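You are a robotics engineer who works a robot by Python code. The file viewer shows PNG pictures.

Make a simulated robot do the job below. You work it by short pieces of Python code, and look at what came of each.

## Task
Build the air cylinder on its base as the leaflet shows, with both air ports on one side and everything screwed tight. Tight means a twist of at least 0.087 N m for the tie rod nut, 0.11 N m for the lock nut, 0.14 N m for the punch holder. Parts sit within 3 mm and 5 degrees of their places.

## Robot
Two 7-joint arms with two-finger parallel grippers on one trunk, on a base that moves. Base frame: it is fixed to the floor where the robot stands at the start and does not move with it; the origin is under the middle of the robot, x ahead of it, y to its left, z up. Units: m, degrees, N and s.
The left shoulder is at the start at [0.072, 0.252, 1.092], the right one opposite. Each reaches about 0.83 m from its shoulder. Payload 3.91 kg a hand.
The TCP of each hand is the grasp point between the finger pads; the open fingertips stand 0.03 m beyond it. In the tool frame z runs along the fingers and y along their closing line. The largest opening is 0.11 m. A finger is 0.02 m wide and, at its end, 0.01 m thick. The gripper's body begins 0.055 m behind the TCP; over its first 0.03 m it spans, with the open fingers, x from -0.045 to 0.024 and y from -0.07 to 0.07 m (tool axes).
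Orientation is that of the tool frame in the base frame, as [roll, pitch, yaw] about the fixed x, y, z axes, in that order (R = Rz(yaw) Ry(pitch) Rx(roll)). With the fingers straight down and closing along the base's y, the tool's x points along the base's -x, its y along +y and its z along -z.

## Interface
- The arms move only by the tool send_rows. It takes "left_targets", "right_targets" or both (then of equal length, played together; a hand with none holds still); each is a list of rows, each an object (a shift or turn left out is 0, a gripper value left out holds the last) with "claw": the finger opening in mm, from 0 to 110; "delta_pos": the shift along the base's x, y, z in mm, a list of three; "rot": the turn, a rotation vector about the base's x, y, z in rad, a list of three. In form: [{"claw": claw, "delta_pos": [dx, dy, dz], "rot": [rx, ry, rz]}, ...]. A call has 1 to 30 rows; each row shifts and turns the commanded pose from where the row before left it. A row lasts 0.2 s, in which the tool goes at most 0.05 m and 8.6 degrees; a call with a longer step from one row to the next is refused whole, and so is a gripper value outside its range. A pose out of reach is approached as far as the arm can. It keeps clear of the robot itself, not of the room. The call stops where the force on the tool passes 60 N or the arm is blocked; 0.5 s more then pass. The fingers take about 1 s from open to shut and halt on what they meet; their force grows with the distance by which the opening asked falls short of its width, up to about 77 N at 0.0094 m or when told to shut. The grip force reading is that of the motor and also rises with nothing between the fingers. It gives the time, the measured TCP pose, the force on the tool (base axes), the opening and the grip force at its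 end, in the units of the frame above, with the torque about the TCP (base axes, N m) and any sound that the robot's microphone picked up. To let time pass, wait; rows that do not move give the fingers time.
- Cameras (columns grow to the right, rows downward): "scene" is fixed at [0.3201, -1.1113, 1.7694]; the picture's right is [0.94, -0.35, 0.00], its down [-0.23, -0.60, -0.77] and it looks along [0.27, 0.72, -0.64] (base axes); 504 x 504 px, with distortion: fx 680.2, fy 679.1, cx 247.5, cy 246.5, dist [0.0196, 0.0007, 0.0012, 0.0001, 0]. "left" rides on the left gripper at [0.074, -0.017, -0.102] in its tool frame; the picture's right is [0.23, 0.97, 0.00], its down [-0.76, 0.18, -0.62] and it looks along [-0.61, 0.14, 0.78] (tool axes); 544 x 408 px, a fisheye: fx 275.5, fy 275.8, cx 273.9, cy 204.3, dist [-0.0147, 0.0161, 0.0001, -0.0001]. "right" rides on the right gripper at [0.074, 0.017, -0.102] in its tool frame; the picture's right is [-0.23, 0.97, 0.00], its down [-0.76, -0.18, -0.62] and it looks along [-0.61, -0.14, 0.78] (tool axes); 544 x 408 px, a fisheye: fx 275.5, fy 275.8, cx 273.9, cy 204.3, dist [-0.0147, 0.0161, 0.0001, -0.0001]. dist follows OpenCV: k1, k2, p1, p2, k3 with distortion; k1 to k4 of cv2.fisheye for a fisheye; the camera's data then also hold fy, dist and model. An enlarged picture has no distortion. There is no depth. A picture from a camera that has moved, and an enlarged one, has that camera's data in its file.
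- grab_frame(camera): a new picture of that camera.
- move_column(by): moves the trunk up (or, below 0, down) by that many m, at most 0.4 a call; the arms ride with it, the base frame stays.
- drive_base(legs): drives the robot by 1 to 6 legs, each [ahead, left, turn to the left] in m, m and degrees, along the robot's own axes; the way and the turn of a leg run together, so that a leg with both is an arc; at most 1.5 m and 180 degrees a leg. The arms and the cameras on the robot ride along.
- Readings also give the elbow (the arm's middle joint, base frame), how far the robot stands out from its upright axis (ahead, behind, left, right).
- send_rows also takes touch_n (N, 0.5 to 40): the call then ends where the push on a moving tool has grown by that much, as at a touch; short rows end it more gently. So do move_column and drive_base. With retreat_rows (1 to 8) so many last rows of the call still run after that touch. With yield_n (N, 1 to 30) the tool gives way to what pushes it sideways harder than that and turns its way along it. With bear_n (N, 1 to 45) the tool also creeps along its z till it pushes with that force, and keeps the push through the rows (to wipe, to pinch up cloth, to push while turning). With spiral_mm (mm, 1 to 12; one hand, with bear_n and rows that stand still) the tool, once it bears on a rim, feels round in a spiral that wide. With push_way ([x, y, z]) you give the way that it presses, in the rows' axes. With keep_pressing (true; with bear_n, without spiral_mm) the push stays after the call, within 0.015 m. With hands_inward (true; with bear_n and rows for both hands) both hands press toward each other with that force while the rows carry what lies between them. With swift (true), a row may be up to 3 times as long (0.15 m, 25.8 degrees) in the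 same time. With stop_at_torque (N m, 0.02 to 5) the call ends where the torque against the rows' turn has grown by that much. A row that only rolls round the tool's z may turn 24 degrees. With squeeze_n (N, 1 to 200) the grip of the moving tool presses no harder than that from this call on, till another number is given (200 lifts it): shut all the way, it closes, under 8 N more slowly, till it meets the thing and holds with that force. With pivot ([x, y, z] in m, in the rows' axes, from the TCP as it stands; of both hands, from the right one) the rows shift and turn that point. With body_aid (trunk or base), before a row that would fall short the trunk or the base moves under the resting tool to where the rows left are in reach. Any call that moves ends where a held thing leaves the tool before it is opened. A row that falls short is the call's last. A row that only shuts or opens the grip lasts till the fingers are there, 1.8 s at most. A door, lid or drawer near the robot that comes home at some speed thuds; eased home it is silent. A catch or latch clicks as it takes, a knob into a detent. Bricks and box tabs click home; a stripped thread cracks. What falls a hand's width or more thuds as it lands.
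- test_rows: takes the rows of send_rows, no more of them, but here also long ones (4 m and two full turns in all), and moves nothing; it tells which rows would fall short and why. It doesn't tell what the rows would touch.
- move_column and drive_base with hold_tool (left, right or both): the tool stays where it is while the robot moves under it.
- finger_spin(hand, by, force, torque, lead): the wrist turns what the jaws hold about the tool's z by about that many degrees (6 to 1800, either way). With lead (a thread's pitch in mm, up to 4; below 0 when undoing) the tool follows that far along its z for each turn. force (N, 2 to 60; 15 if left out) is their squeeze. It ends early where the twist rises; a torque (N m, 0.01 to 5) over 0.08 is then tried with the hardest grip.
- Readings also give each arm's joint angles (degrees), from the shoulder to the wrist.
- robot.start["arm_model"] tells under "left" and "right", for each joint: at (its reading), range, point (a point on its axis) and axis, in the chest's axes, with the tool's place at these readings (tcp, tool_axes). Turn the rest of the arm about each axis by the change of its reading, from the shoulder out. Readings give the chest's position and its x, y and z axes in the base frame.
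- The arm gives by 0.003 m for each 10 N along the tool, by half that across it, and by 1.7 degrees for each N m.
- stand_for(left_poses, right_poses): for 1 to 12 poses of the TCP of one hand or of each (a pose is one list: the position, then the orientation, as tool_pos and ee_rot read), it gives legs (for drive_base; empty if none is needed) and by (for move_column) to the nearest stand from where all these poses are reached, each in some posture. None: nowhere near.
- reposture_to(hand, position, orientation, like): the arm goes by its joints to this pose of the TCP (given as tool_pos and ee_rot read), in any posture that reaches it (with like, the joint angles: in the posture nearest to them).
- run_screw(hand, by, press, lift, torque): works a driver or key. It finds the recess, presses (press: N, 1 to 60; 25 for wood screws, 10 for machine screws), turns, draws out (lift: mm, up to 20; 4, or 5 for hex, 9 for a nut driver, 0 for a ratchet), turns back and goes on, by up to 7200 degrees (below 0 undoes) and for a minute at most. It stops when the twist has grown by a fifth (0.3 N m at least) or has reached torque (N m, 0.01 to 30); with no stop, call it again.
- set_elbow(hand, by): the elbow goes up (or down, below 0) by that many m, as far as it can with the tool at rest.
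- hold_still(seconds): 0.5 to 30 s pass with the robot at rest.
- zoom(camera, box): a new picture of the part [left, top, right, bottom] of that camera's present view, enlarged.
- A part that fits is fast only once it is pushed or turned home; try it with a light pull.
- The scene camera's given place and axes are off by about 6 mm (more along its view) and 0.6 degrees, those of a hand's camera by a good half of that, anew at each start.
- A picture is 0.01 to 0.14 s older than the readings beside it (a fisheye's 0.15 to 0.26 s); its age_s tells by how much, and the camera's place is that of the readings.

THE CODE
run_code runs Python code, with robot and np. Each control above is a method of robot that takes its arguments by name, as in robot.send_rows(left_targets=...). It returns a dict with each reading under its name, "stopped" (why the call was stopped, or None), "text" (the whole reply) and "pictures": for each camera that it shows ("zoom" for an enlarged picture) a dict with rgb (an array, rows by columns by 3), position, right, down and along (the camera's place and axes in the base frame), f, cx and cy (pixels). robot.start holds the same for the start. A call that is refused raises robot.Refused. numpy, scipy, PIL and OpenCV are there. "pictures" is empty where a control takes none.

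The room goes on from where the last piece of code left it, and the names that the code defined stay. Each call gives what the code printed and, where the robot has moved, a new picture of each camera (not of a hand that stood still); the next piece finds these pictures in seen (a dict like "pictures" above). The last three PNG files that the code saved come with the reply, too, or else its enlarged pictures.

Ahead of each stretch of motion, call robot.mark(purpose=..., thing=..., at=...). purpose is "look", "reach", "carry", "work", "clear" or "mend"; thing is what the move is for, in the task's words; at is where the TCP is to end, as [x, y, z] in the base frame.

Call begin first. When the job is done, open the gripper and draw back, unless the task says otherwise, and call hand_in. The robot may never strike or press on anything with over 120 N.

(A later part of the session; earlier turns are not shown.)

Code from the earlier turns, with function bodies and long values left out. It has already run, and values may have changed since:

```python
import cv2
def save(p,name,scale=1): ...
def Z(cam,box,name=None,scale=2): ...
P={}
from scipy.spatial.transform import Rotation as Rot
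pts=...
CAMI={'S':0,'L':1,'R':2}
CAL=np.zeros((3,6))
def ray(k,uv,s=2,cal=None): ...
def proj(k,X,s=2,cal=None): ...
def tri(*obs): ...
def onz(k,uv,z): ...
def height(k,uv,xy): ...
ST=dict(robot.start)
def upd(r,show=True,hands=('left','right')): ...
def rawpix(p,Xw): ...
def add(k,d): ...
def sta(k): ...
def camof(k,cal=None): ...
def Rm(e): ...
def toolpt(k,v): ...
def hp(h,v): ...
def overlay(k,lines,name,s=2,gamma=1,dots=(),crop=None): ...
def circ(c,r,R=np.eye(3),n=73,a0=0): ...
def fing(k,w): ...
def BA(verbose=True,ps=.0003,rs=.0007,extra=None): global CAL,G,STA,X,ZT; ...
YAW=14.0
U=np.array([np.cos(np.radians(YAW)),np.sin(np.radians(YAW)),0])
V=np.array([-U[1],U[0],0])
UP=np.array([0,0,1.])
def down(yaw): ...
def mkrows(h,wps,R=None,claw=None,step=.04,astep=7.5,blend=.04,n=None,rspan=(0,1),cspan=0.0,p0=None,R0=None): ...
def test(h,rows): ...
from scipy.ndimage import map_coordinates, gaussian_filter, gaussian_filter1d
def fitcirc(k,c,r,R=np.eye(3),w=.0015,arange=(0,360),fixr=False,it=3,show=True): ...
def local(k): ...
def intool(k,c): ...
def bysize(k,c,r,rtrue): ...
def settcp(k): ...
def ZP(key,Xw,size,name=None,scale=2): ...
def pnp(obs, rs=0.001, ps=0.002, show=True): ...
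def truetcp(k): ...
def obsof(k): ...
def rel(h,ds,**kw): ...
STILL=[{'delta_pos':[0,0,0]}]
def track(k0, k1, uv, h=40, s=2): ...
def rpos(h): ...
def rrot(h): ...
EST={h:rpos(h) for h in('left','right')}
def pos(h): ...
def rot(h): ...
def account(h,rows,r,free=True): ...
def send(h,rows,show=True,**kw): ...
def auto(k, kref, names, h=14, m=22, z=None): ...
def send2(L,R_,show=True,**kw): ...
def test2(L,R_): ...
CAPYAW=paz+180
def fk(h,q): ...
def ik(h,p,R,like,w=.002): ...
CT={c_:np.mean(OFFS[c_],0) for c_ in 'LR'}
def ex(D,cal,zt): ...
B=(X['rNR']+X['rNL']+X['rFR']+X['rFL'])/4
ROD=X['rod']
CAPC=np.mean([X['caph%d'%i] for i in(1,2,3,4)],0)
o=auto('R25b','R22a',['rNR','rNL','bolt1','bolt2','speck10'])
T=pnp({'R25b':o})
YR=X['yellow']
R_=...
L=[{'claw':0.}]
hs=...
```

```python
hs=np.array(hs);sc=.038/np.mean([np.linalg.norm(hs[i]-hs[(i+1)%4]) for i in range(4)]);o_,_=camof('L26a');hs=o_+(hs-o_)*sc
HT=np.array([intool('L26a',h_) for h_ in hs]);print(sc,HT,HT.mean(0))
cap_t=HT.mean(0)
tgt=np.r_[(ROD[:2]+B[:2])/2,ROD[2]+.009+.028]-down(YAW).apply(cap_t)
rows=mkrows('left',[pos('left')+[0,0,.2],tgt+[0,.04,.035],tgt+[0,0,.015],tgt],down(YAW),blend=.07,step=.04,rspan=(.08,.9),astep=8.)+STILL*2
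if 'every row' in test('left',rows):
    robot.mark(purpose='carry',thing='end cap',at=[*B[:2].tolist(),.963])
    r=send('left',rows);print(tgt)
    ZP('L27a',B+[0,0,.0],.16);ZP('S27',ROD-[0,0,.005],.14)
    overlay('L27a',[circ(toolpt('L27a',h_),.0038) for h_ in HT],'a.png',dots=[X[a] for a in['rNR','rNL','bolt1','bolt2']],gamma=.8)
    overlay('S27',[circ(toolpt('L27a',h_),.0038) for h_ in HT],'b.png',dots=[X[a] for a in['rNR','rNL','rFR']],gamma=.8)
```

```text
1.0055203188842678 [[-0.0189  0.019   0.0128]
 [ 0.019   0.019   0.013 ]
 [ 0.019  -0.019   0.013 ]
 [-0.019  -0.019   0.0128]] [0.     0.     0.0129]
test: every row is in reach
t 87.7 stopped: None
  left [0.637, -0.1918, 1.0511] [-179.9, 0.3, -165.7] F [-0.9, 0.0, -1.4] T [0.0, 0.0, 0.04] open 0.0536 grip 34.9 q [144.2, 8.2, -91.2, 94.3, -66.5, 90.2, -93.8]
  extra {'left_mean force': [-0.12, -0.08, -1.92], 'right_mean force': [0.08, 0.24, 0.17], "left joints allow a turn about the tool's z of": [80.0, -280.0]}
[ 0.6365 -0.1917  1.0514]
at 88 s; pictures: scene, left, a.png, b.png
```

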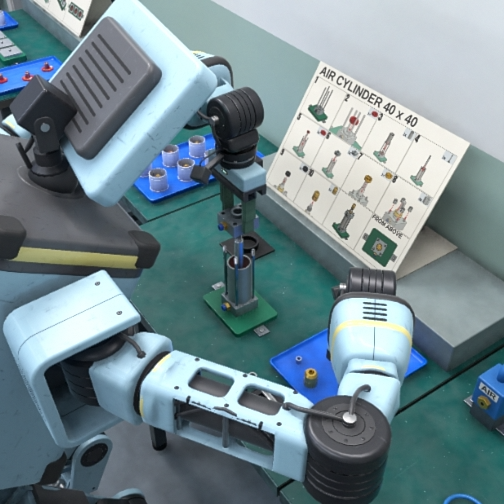

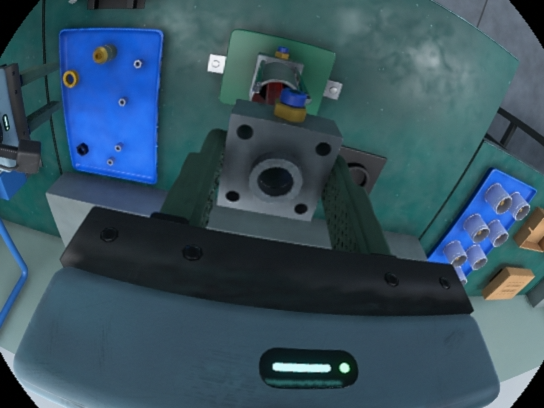

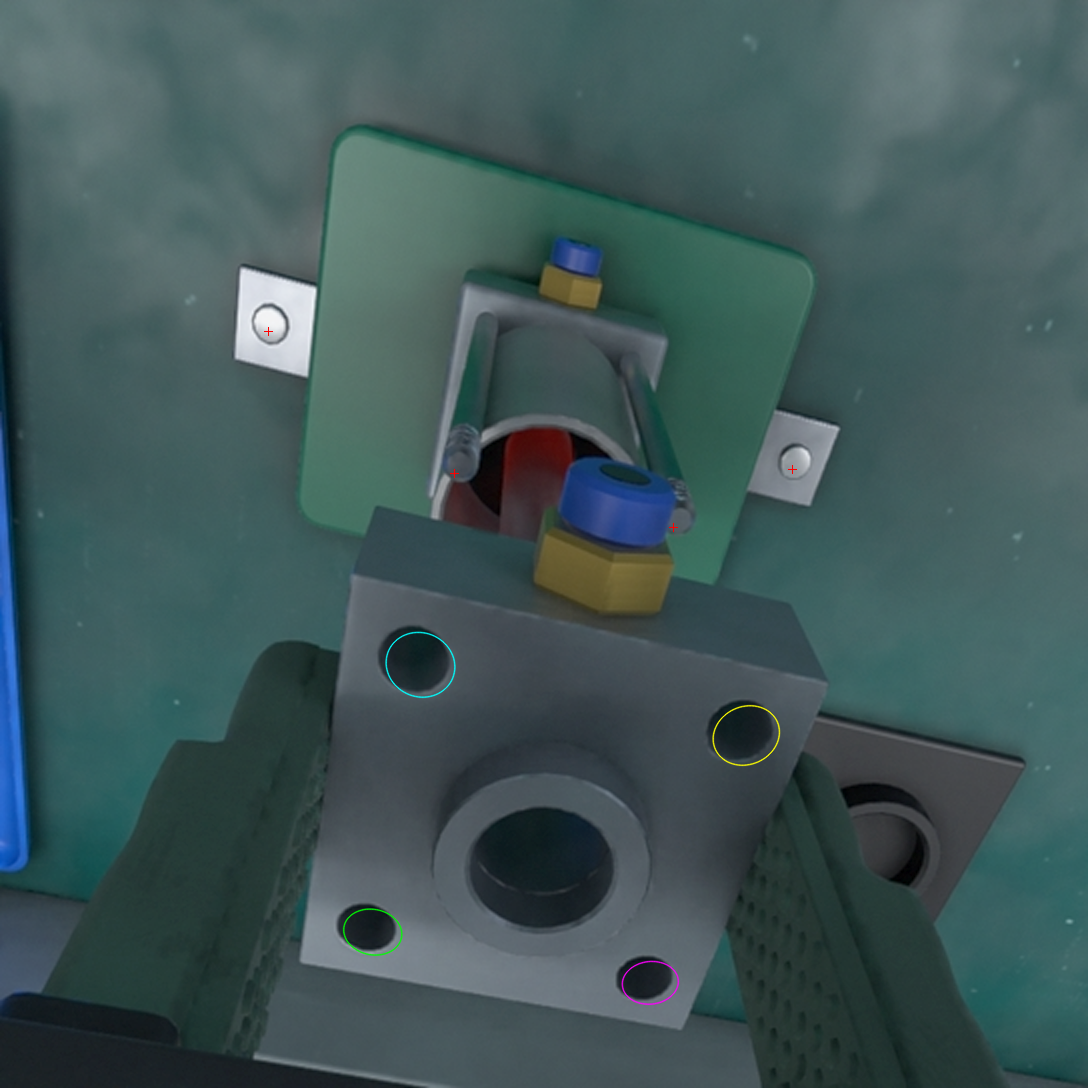

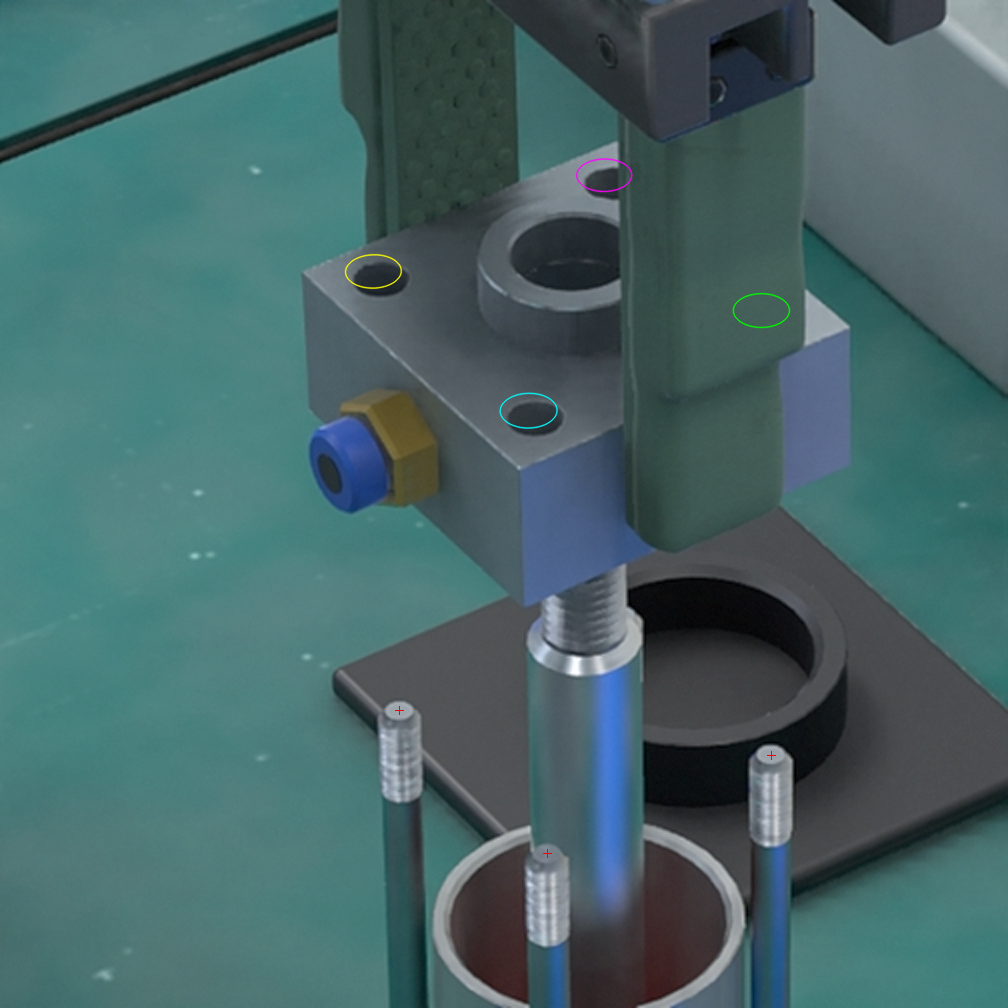

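```python
RC={}
for c_ in 'LR':
    ks={sta(k):k for k in P if k[0]==c_ and 'tcp' in P[k]}
    for k in ks.values(): camof(k)
    Rs=Rot.from_matrix([Rm(P[k]['rot']).T@P[k]['R0'] for k in ks.values()]);RC[c_]=Rs.mean().as_matrix();print(np.degrees((Rs*Rs.mean().inv()).as_rotvec().std(0)))
def settcp(k):
    p=P[k];camof(k);p.setdefault('tcp_read',p['tcp']);p.setdefault('rot_read',p['rot'])
    Rt=p['R0']@RC[k[0]].T;p['rot']=Rot.from_matrix(Rt).as_euler('xyz',degrees=True);p['tcp']=p['position']-Rt@CT[k[0]]
for k in P:
    if k[0] in 'LR' and 'tcp' in P[k]: settcp(k)
def truerot(k):
    o1,R1=camof(k);o0,R0=camof(k,CAL[CAMI[k[0]]]);return R1@R0.T@Rm(P[k]['rot'])
def intool(k,c): return (np.array(c)-truetcp(k))@truerot(k)
def toolpt(k,v): return truetcp(k)+np.array(v)@truerot(k).T
def toolpt0(k,v): return P[k]['tcp']+np.array(v)@Rm(P[k]['rot']).T
HT=np.array([intool('L26a',h_) for h_ in hs]);cap_t=HT.mean(0)
o=dict(rNR=(459,466),rNL=(678,519),bolt1=(270,324),bolt2=(795,462),speck10=(191,299),speck2=(1018,536))
T=pnp({'L27a':o});H=toolpt('L27a',HT);print('cap-B',H.mean(0)-B,Rot.from_matrix(truerot('L27a')).as_euler('xyz',degrees=True))
print(H-np.array([X[a] for a in['rFL','rNL','rNR','rFR']]))
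print(proj('L27a',H),proj('S27',H),'seen (381,278),(535,417)')
```

```text
[0.109  0.0822 0.0866]
[0.0914 0.0518 0.037 ]
pnp [-2.4595 -0.0665  0.3812 -0.804   0.5695  0.7408] res [-0.7 -2.1  0.5  0.1  0.2  0.2  0.8  0.1 -0.   0.8 -0.7  1.2]
cap-B [-0.0001 -0.0006  0.0777] [-179.733     0.2287 -165.8915]
[[-0.0002 -0.0006  0.0778]
 [-0.0002 -0.0007  0.0774]
 [-0.0001 -0.0006  0.0777]
 [-0.     -0.0005  0.078 ]]
[[643.7671 977.5228]
 [739.2691 730.2821]
 [413.2945 659.7478]
 [366.1373 927.3351]] [[615.9838 179.997 ]
 [384.9567 275.8258]
 [539.8592 414.1179]
 [772.9055 314.3692]] seen (381,278),(535,417)
at 88 s; pictures: none, as the robot has not moved
```

```python
EST['left']=T.copy()
rows=rel('left',[[.0005,.0003,-.005],[.0005,.0003,-.048]],step=.005,blend=.002)+STILL*2
r=send('left',rows,touch_n=5)
ZP('L28a',B+[0,0,-.04],.2);ZP('S28',B+[0,0,.015],.12)
o=auto('L28a','L27a',['bolt1','bolt2','speck10','speck2']);T=pnp({'L28a':o});H=toolpt('L28a',HT);print('cap-B',H.mean(0)-B,Rot.from_matrix(truerot('L28a')).as_euler('xyz',degrees=True))
overlay('L28a',[circ(h_,.0038) for h_ in H],'a.png',dots=[X[a] for a in['bolt1','bolt2']],gamma=.8,s=1)
overlay('S28',[circ(h_,.0038) for h_ in H]+[[X[a],X[a]+[0,0,.03]] for a in['rNR','rNL']],'b.png',gamma=.8)
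```

```text
t 90.7 stopped: None
  left [0.6373, -0.1925, 1.0018] [-179.9, 0.2, -165.7] F [0.2, 0.6, -2.2] T [0.03, 0.01, 0.0] open 0.0536 grip 34.7 q [139.9, 8.3, -94.2, 97.2, -71.1, 86.3, -92.1]
  extra {'left_mean force': [-0.06, 0.32, -1.76], 'right_mean force': [-0.03, 0.23, -0.3], "left joints allow a turn about the tool's z of": [80.0, -280.0]}
pnp [-0.0153 -0.104   0.098  -0.2282  0.1792  0.4262] res [-0.1  0.3  0.2  0.2  0.1 -0.5 -0.2 -0.1]
cap-B [ 0.0014 -0.0015  0.0299] [-179.7618    0.1687 -165.7917]
at 91 s; pictures: scene, left, a.png, b.png
```

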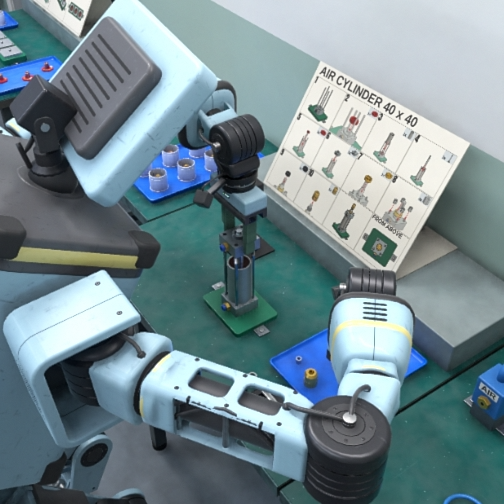

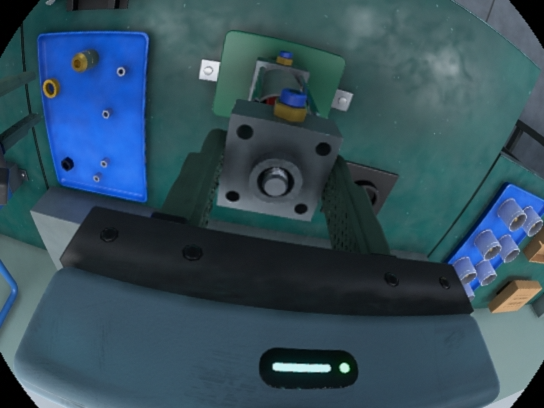

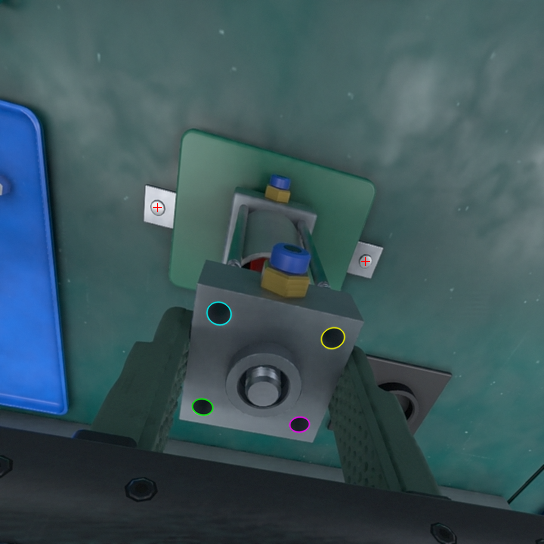

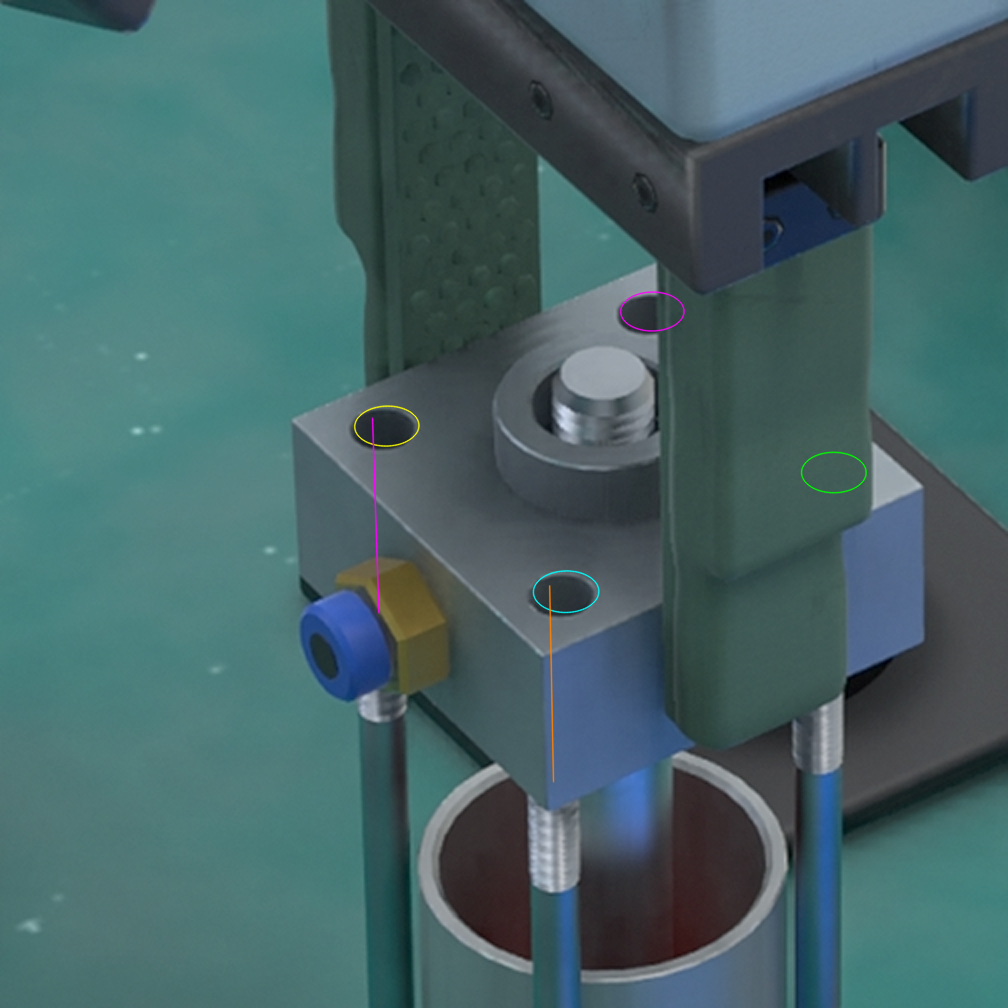

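```python
EST['left']=T.copy()
r=send('left',[{'delta_pos':[-.9,1.2,-2]}]+STILL*2)
ZP('L29a',B+[0,0,-.04],.2);ZP('S29',B+[0,0,.015],.12)
o=auto('L29a','L27a',['bolt1','bolt2','speck10','speck2']);T=pnp({'L29a':o});H=toolpt('L29a',HT);e=H.mean(0)-B-[.0003,0,0];print('cap-B',e)
uv=track('S28','S29',(562,594));print(uv,proj('S29',X['rNR']+[0,0,e[2]]),onz('S29',uv,H[2][2])-X['rNR'])
if np.linalg.norm(e[:2])<.001:
    EST['left']=T.copy()
    rows=[{'delta_pos':[-e[0]*600,-e[1]*600,-2]}]+[{'delta_pos':[0,0,-2]}]*3+[{'delta_pos':[0,0,-4]}]*6+[{'delta_pos':[0,0,-1.5]}]*9
    r=send('left',rows,touch_n=10);print('went',T[2]-rpos('left')[2],'expected',T[2]-.0129-.0245-.9263)
    ZP('S30',B+[0,0,-.015],.12,'b.png');ZP('L30a',B+[0,0,0],.1,'a.png',1)
```

```text
t 91.4 stopped: None
  left [0.6379, -0.1907, 1.0004] [-179.9, 0.3, -165.7] F [0.7, 0.0, -1.1] T [0.01, 0.0, 0.0] open 0.0536 grip 35.0 q [139.7, 8.7, -94.3, 97.8, -71.4, 86.0, -91.9]
  extra {'left_mean force': [-0.14, -0.45, -2.05], 'right_mean force': [0.3, 0.32, -0.46], "left joints allow a turn about the tool's z of": [80.0, -280.0]}
pnp [ 0.0062 -0.1941  0.0381 -1.4716  0.2334 -0.3893] res [-0.1 -0.1  0.4  0.3 -0.1 -0.1 -0.3 -0.1]
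cap-B [0.0001 0.0003 0.0282]
(548, 603) [549.4191 597.2687] [-0.0005 -0.0009  0.0281]
t 95.6 stopped: stopped in row 18 (left hand): the force on the tool changed by as much as was asked; the commanded pose now lies on the row's line, as far along as the tool got
  left [0.636, -0.1907, 0.9631] [-179.9, 0.2, -165.7] F [1.2, 0.1, 0.5] T [0.01, 0.05, 0.01] open 0.0536 grip 35.0 q [136.8, 8.5, -97.3, 99.3, -74.8, 82.7, -90.8]
  extra {"left joints allow a turn about the tool's z of": [80.0, -280.0], 'stopped in row 18 (left hand)': "the force on the tool changed by as much as was asked; the commanded pose now lies on the row's line, as far along as the tool got"}
went 0.03801195542249436 expected 0.037411955422494314
at 96 s; pictures: scene, left, b.png, a.png
```

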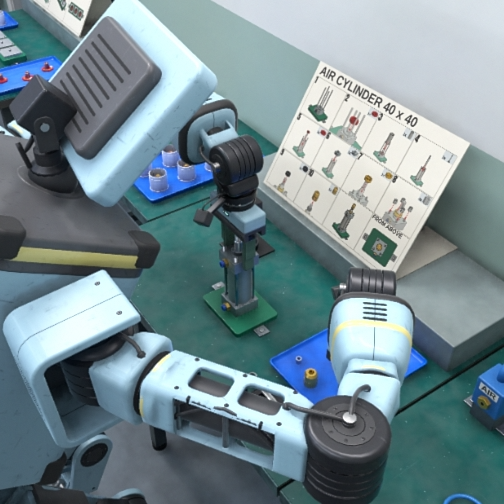

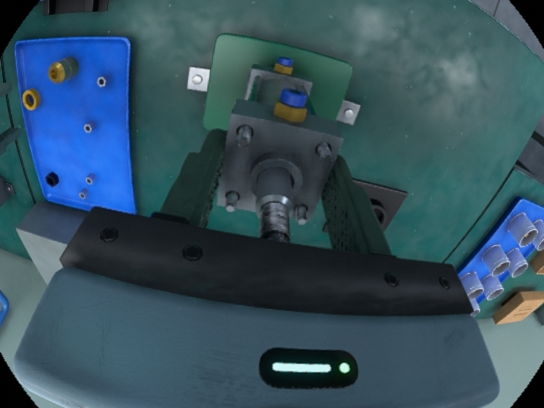

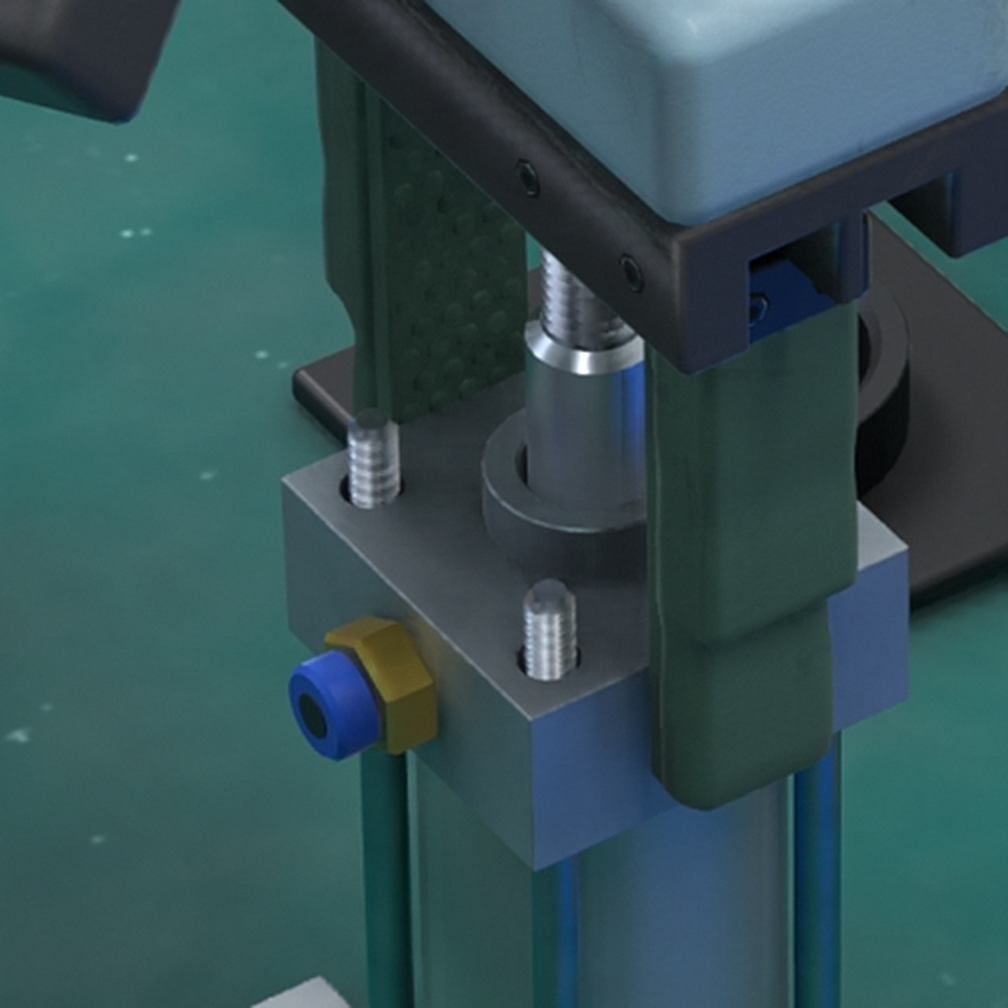

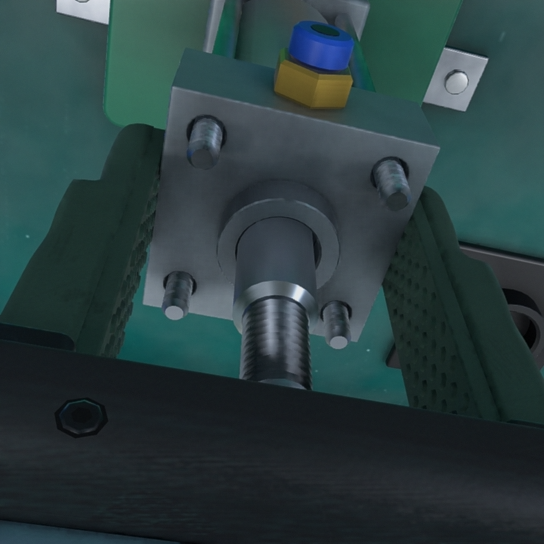

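```python
ZP('R30a',YR,.08)
c,rr=fitcirc('R30a',onz('R26a',(589,574),YR[2]),.013,w=.0009);print(intool('R30a',c))
for k in['R1b','L4b','S_tray']: fitcirc(k,YR,.013,w=.0008)
overlay('R30a',[circ(c,rr),circ(c-[0,0,.01],rr)],'a.png',s=1)
EST['left']=np.array([.6366,-.191,.9632])
def frame(x,z):
    z=np.array(z,float);z/=np.linalg.norm(z);x=np.array(x,float);x=x-z*(x@z);x/=np.linalg.norm(x);return Rot.from_matrix(np.stack([x,np.cross(z,x),z],1))
W=np.cos(np.radians(12))*V-np.sin(np.radians(12))*U
RL=frame(UP,-W-.2*UP);PL=np.r_[(B+.235*W)[:2],1.0]
L=mkrows('left',[pos('left')+[0,0,.115],np.r_[(B+.16*W)[:2],1.08],PL],RL,claw=110,cspan=.3,blend=.04,step=.04,rspan=(.2,1),astep=8.3)
test('left',L);print(len(L))
```

```text
R30a c [ 0.7468 -0.4725  0.8132] dia mm 25.93 res 0.023 uv [595.4129 561.8035]
[0.0035 0.0009 0.0606]
R1b c [ 0.7462 -0.472   0.8132] dia mm 25.96 res 0.055 uv [194.7587 524.3094]
L4b c [ 0.7463 -0.4719  0.8132] dia mm 25.95 res 0.159 uv [384.4531 483.2386]
S_tray c [ 0.7461 -0.4719  0.8132] dia mm 25.96 res 0.084 uv [524.826  684.2798]
test: every row is in reach
20
at 96 s; pictures: scene, a.png
```

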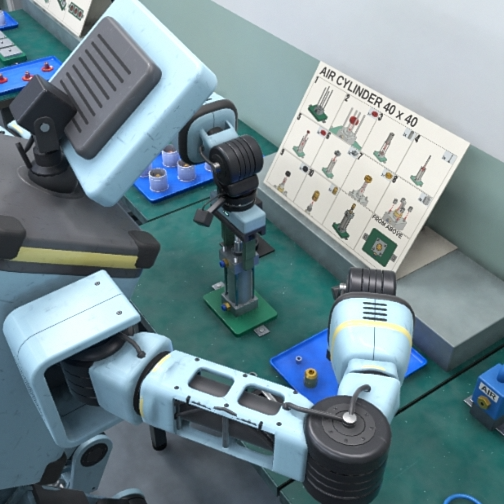

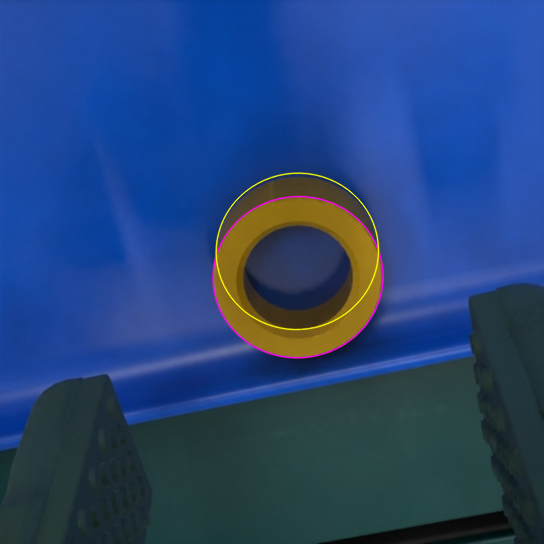

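```python
robot.mark(purpose='clear',thing='end cap',at=PL.tolist())
r=send('left',[{'claw':70.}],show=False)
EST['right']=YR-(c-P['R30a']['tcp'])
R_=mkrows('right',[np.r_[YR[:2],.86],YR+[0,0,.0235]],step=.012,claw=40)
r=send2(L+STILL,STILL*(len(L)-len(R_)-1)+R_)
ZP('R31a',YR,.08)
c,rr=fitcirc('R31a',toolpt('R31a',[0,0,.0235]),.013,w=.002,arange=(-170,10),fixr=True);c,rr=fitcirc('R31a',c,.013,w=.0007);e=intool('R31a',bysize('R31a',c,rr,.013));print(e)
overlay('R31a',[circ(c,rr)],'a.png',s=1)
if abs(e[0])<.0025 and abs(e[1])<.003 and .021<e[2]<.026:
    robot.mark(purpose='reach',thing='yellow wiper ring',at=pos('right').tolist())
    r=send('right',[{'claw':0.}]+STILL,squeeze_n=30)
ZP('L31a',B+[0,0,0],.11,'b.png');ZP('S31',B+[0,0,0],.12,'c.png')
```

```text
t 100.6 stopped: None
  left [0.5333, 0.0223, 0.9979] [-178.2, -78.8, -65.5] F [0.6, -0.4, -0.9] T [0.0, 0.0, 0.05] open 0.1099 grip 0.1 q [101.4, 88.1, -82.7, 135.1, -17.9, 29.6, -86.2]
  right [0.7472, -0.4709, 0.8356] [180.0, 0.0, 104.5] F [0.2, -0.5, -0.1] T [-0.02, 0.0, 0.01] open 0.0391 grip 0.1 q [119.0, 63.8, -99.9, 111.7, -94.7, 79.9, -42.4]
  extra {"left joints allow a turn about the tool's z of": [80.0, -260.0], "right joints allow a turn about the tool's z of": [210.0, -130.0]}
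R31a c [ 0.7498 -0.4723  0.8127] dia mm 26.0 res 0.046 uv [635.8138 551.7885]
R31a c [ 0.7498 -0.4723  0.8127] dia mm 25.97 res 0.038 uv [635.5565 551.8794]
[-0.001   0.0007  0.0237]
t 102.0 stopped: None
  right [0.7472, -0.4708, 0.8356] [180.0, 0.0, 104.5] F [0.4, 0.2, 1.4] T [0.01, -0.02, -0.02] open 0.0247 grip 26.6 q [119.0, 63.8, -99.9, 111.7, -94.7, 79.9, -42.3]
  extra {'left_mean force': [0.0, -0.13, -0.1], 'right_mean force': [0.01, -0.03, -0.15], "right joints allow a turn about the tool's z of": [210.0, -130.0]}
at 102 s; pictures: scene, right, left, a.png, b.png, c.png
```

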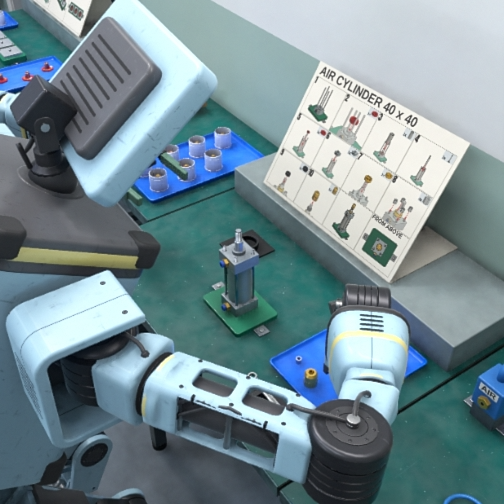

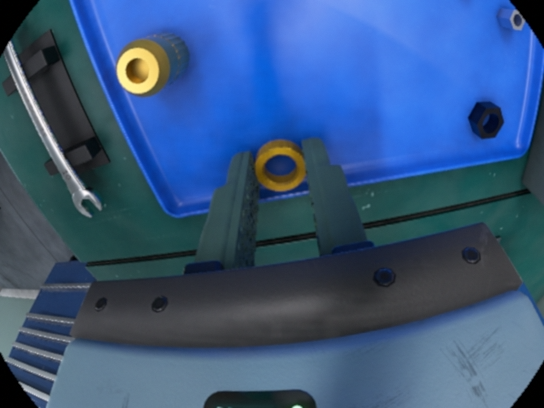

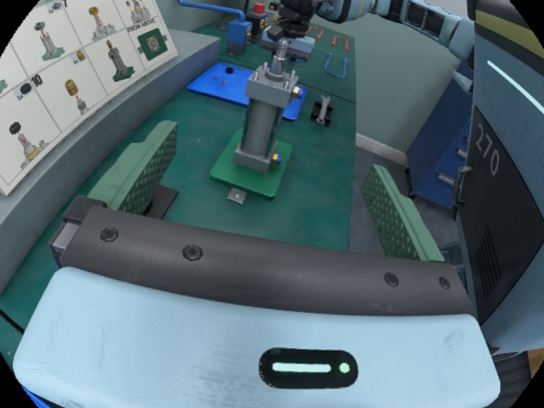

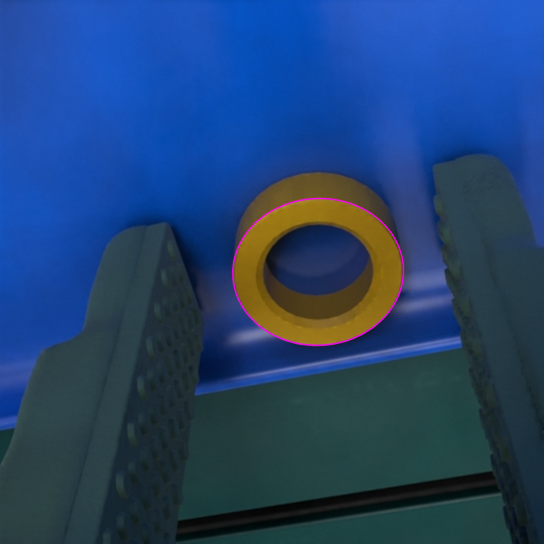

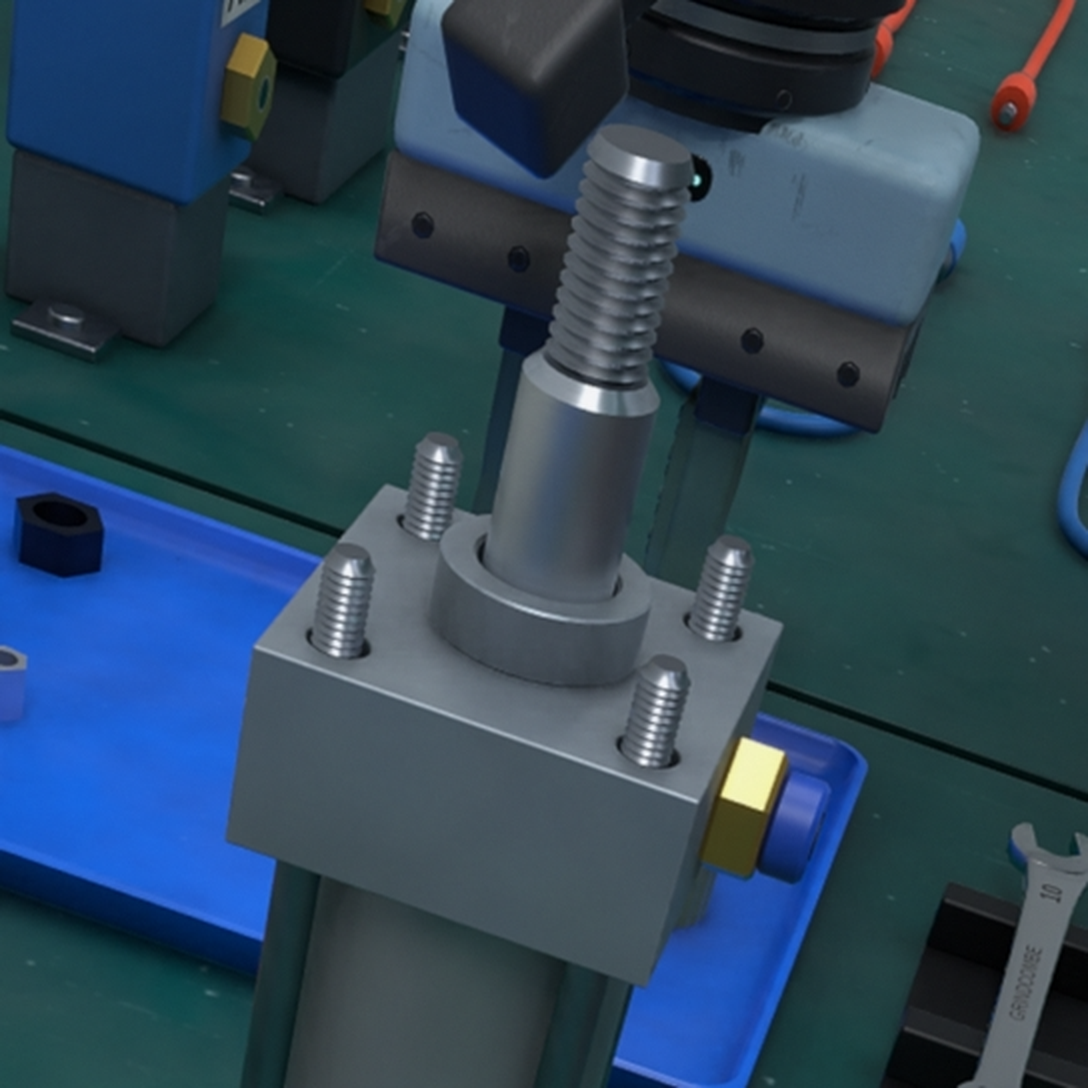

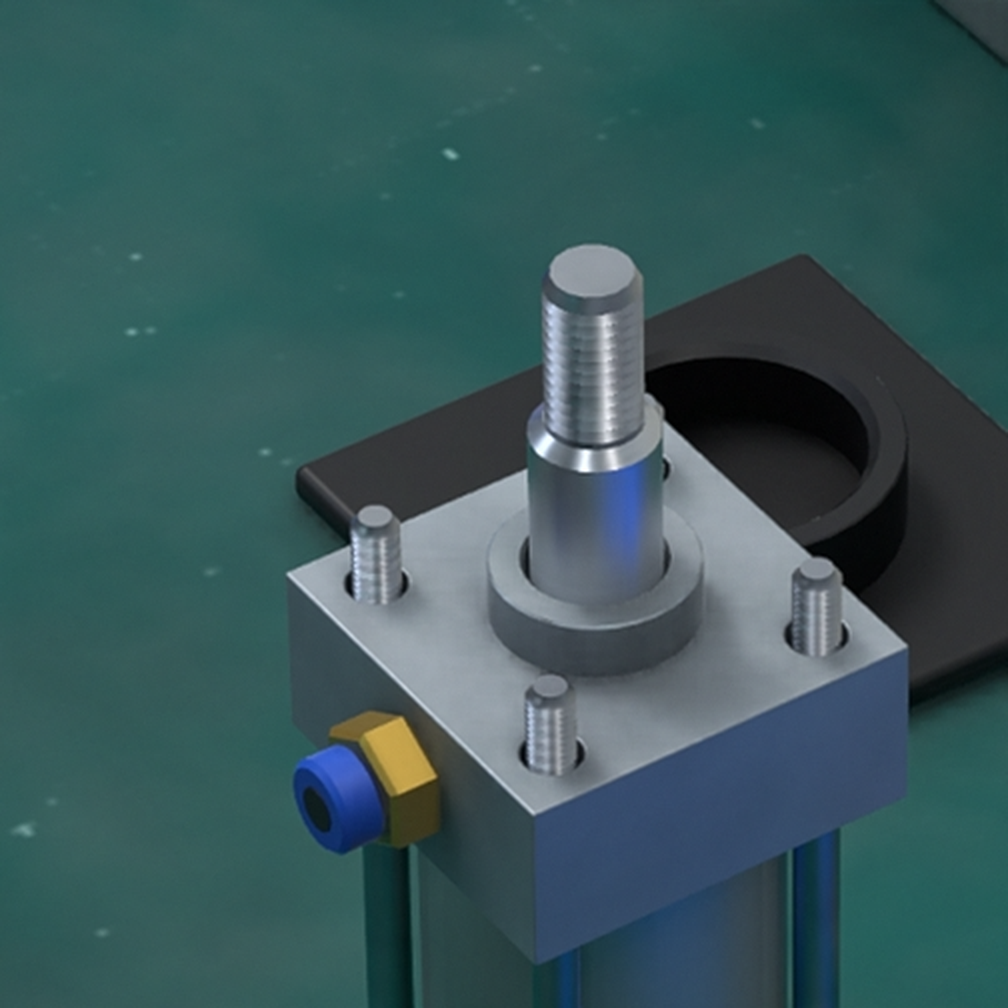

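```python
P['L31a']['sig']=1.5;P['S31']['sig']=1.5
pts.pop('rod')
add('L31a',dict(rFR=(441,440),rFL=(350,552),rNR=(733,543),rNL=(668,663),rod=(643,144),kFL=(254,647),kNL=(697,801),kNR=(782,624),kFR=(388,485)))
add('S31',dict(rNL=(374,516),rNR=(550,685),rFR=(816,568),rod=(592,270),kNL=(287,573),kNR=(535,815),kFR=(908,646)))
BA(extra=ex,ps=.0008,rs=.001,verbose=False)
B=(X['rNR']+X['rNL']+X['rFR']+X['rFL'])/4;ROD=X['rod'];print('B',B,'rod-B',ROD-B,[X[a] for a in('kNL','kNR','kFR')])
X['kFL']=onz('L31a',(254,647),X['kNL'][2])
tgt=ROD+[0,0,.0337+.007]+down(YAW-90).apply([.001,0,0])
rows=mkrows('right',[pos('right')+[0,0.005,.2],tgt+[.01,-.02,.035],tgt+[0,0,.015],tgt],down(YAW-90),blend=.07,step=.04)+STILL*2
def side(key,name=None,size=.11,at=None,names=('rFR','rFL','rNR','rNL','kFL','kNL','kNR','kFR'),show=False):
    ZP(key,B if at is None else at,size,name);P[key]['sig']=1.5
    g=lambda kk: cv2.resize(P[kk]['rgb'],None,fx=2,fy=2,interpolation=cv2.INTER_CUBIC).astype(np.float32).mean(-1)
    def grad(im): im=gaussian_filter(im,1.2);return np.sqrt(np.hypot(cv2.Sobel(im,cv2.CV_32F,1,0),cv2.Sobel(im,cv2.CV_32F,0,1)))
    A,Bm=grad(g('L31a')),grad(g(key));sc=P['L31a']['f']/P[key]['f'];o={}
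    for n in names:
        a=proj('L31a',X[n]);b=proj(key,X[n]);h=26;m=25
        def samp(im,c,hh,s):
            t=np.arange(-hh,hh+1)*s;uu,vv=np.meshgrid(c[0]+t,c[1]+t);return map_coordinates(im,[vv,uu],order=1,mode='nearest').astype(np.float32)
        R_=cv2.matchTemplate(samp(Bm,b,h+m,1/sc),samp(A,a,h,1),cv2.TM_CCOEFF_NORMED);_,mx,_,l=cv2.minMaxLoc(R_)
        if mx>.6: o[n]=(b+(np.array(l)-m)/sc,np.array(l)-m)
    med=np.median([v[1] for v in o.values()],0);o={n:tuple(v[0]) for n,v in o.items() if np.linalg.norm(v[1]-med)<4}
    if show or len(o)<3: print(list(o))
    pnp({key:o},rs=.001,ps=.001,show=show)
if 'every row' in test('right',rows):
    robot.mark(purpose='carry',thing='yellow wiper ring',at=[*tgt[:2].tolist(),.992])
    r=send('right',rows);print(tgt)
    side('L32a',at=B+[0,0,.02],size=.13,show=True);ZP('R32a',B+[0,0,.02],.13)
    c,rr=fitcirc('R32a',toolpt('R32a',[-.001,0,.0237]),.013,w=.0008);yt=intool('R32a',bysize('R32a',c,rr,.013));print(yt)
    overlay('L32a',[circ(c,.013),circ(c-[0,0,.01],.013)],'b.png',dots=[ROD]);overlay('R32a',[circ(c,.013)],'a.png',dots=[X[a] for a in['rNR','rNL','rFR','rFL','bolt1','bolt2','kNL','kNR']])
```

```text
cost 113.15162754363092 zt 0.8004810470090014 0.0008394329731058411 G [0.0097 0.0565 0.0304]
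[[ 5.2688 -6.431  -0.1569 -1.7559  2.3722  1.7461]
 [-3.7036  2.8663 -0.4426 -1.7417  4.3415  0.4549]
 [-3.0383 -5.0942  0.485  -2.5455  0.4358  6.2344]]
[[0.7232 0.9258 0.9083 1.2775 1.0749 1.5589]
 [0.9027 0.8985 0.948  0.205  0.4013 0.8536]
 [0.8792 0.8878 0.8866 0.1947 0.398  0.8515]]
L0 [-0.4926  0.2261  0.2077  0.6916  0.2191 -0.3133]
L1 [ 1.2244 -0.4415  0.5155 -1.0138  0.5774  1.6351]
L12 [ 0.0685 -0.0524 -0.0384  0.773  -1.1958 -0.3617]
L13 [-0.2793 -0.0503  0.2841  0.4997 -1.0164  0.6979]
L16 [ 0.4438  0.3302 -0.1792  0.4038 -0.612   0.1455]
L19 [ 0.2825 -0.0306 -0.1264 -0.1796 -1.1833 -0.911 ]
L2 [ 0.1911 -0.1851 -0.1023 -0.7772 -0.6868 -0.5707]
L31 [ 0.3655 -0.1611 -0.1074 -0.2926 -0.4219 -0.0842]
L4 [-1.2218  0.8031 -0.896   2.1619  1.9708 -2.0426]
L5 [-0.5258  0.377   0.616   1.564   1.7142 -3.7645]
L7 [ 0.129   0.2498  0.2234  0.8289 -0.1309  0.3857]
R0 [-0.1265 -0.1223 -0.27    0.2784  0.0272 -0.3978]
R1 [ 0.4468  0.4667  0.6393 -0.6673  0.345   0.8037]
R12 [-0.2041 -0.7953 -0.3061 -0.4825  0.4026  0.2506]
R16 [ 0.152  -0.5611 -0.5014 -0.638   0.6989  0.502 ]
R19 [-0.3224 -0.4574  0.0146 -0.5393  0.1505  0.5387]
R20 [-0.2297  0.1842  0.1326  0.7476 -1.1393  0.5444]
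R22 [ 0.2029  0.0444 -0.0894 -0.1912 -1.0421  0.2374]
R23 [-0.086   0.4031  0.9953 -0.4341  0.1815 -0.921 ]
boss [ 0.6375 -0.1918  0.8443] [('R0a', 2.1)]
bolt2 [ 0.6187 -0.1172  0.8068] [('L0b', 2.5)]
B [ 0.6374 -0.1918  0.9602] rod-B [-0.0001 -0.0008  0.0417] [array([ 0.6048, -0.1726,  0.9499]), array([ 0.618 , -0.2247,  0.9498]), array([ 0.6697, -0.2117,  0.9499])]
test: every row is in reach
t 105.3 stopped: None
  right [0.6383, -0.1903, 1.0443] [-180.0, 0.0, 104.0] F [0.3, 0.5, 0.1] T [0.01, 0.0, 0.0] open 0.0247 grip 26.5 q [140.5, 19.7, -88.3, 103.8, -69.5, 93.6, -5.1]
  extra {'left_mean force': [0.02, -0.16, 0.14], 'right_mean force': [0.22, 0.24, -0.45], "right joints allow a turn about the tool's z of": [190.0, -170.0]}
[ 0.6371 -0.1916  1.0426]
['rFR', 'rFL', 'rNR', 'rNL', 'kFL', 'kNL', 'kNR', 'kFR']
pnp [ 0.1504 -0.0912 -0.0236 -0.3082 -0.5707  0.0217] res [-0.1  0.   0.   0.2 -0.1  0.  -0.   0.2 -0.  -0.3 -0.  -0.3 -0.2 -0.1  0.4 -0. ]
R32a c [ 0.6372 -0.193   1.0205] dia mm 26.1 res 0.06 uv [571.0063 759.4595]
[-0.0009 -0.0003  0.0232]
at 105 s; pictures: scene, right, b.png, a.png
```

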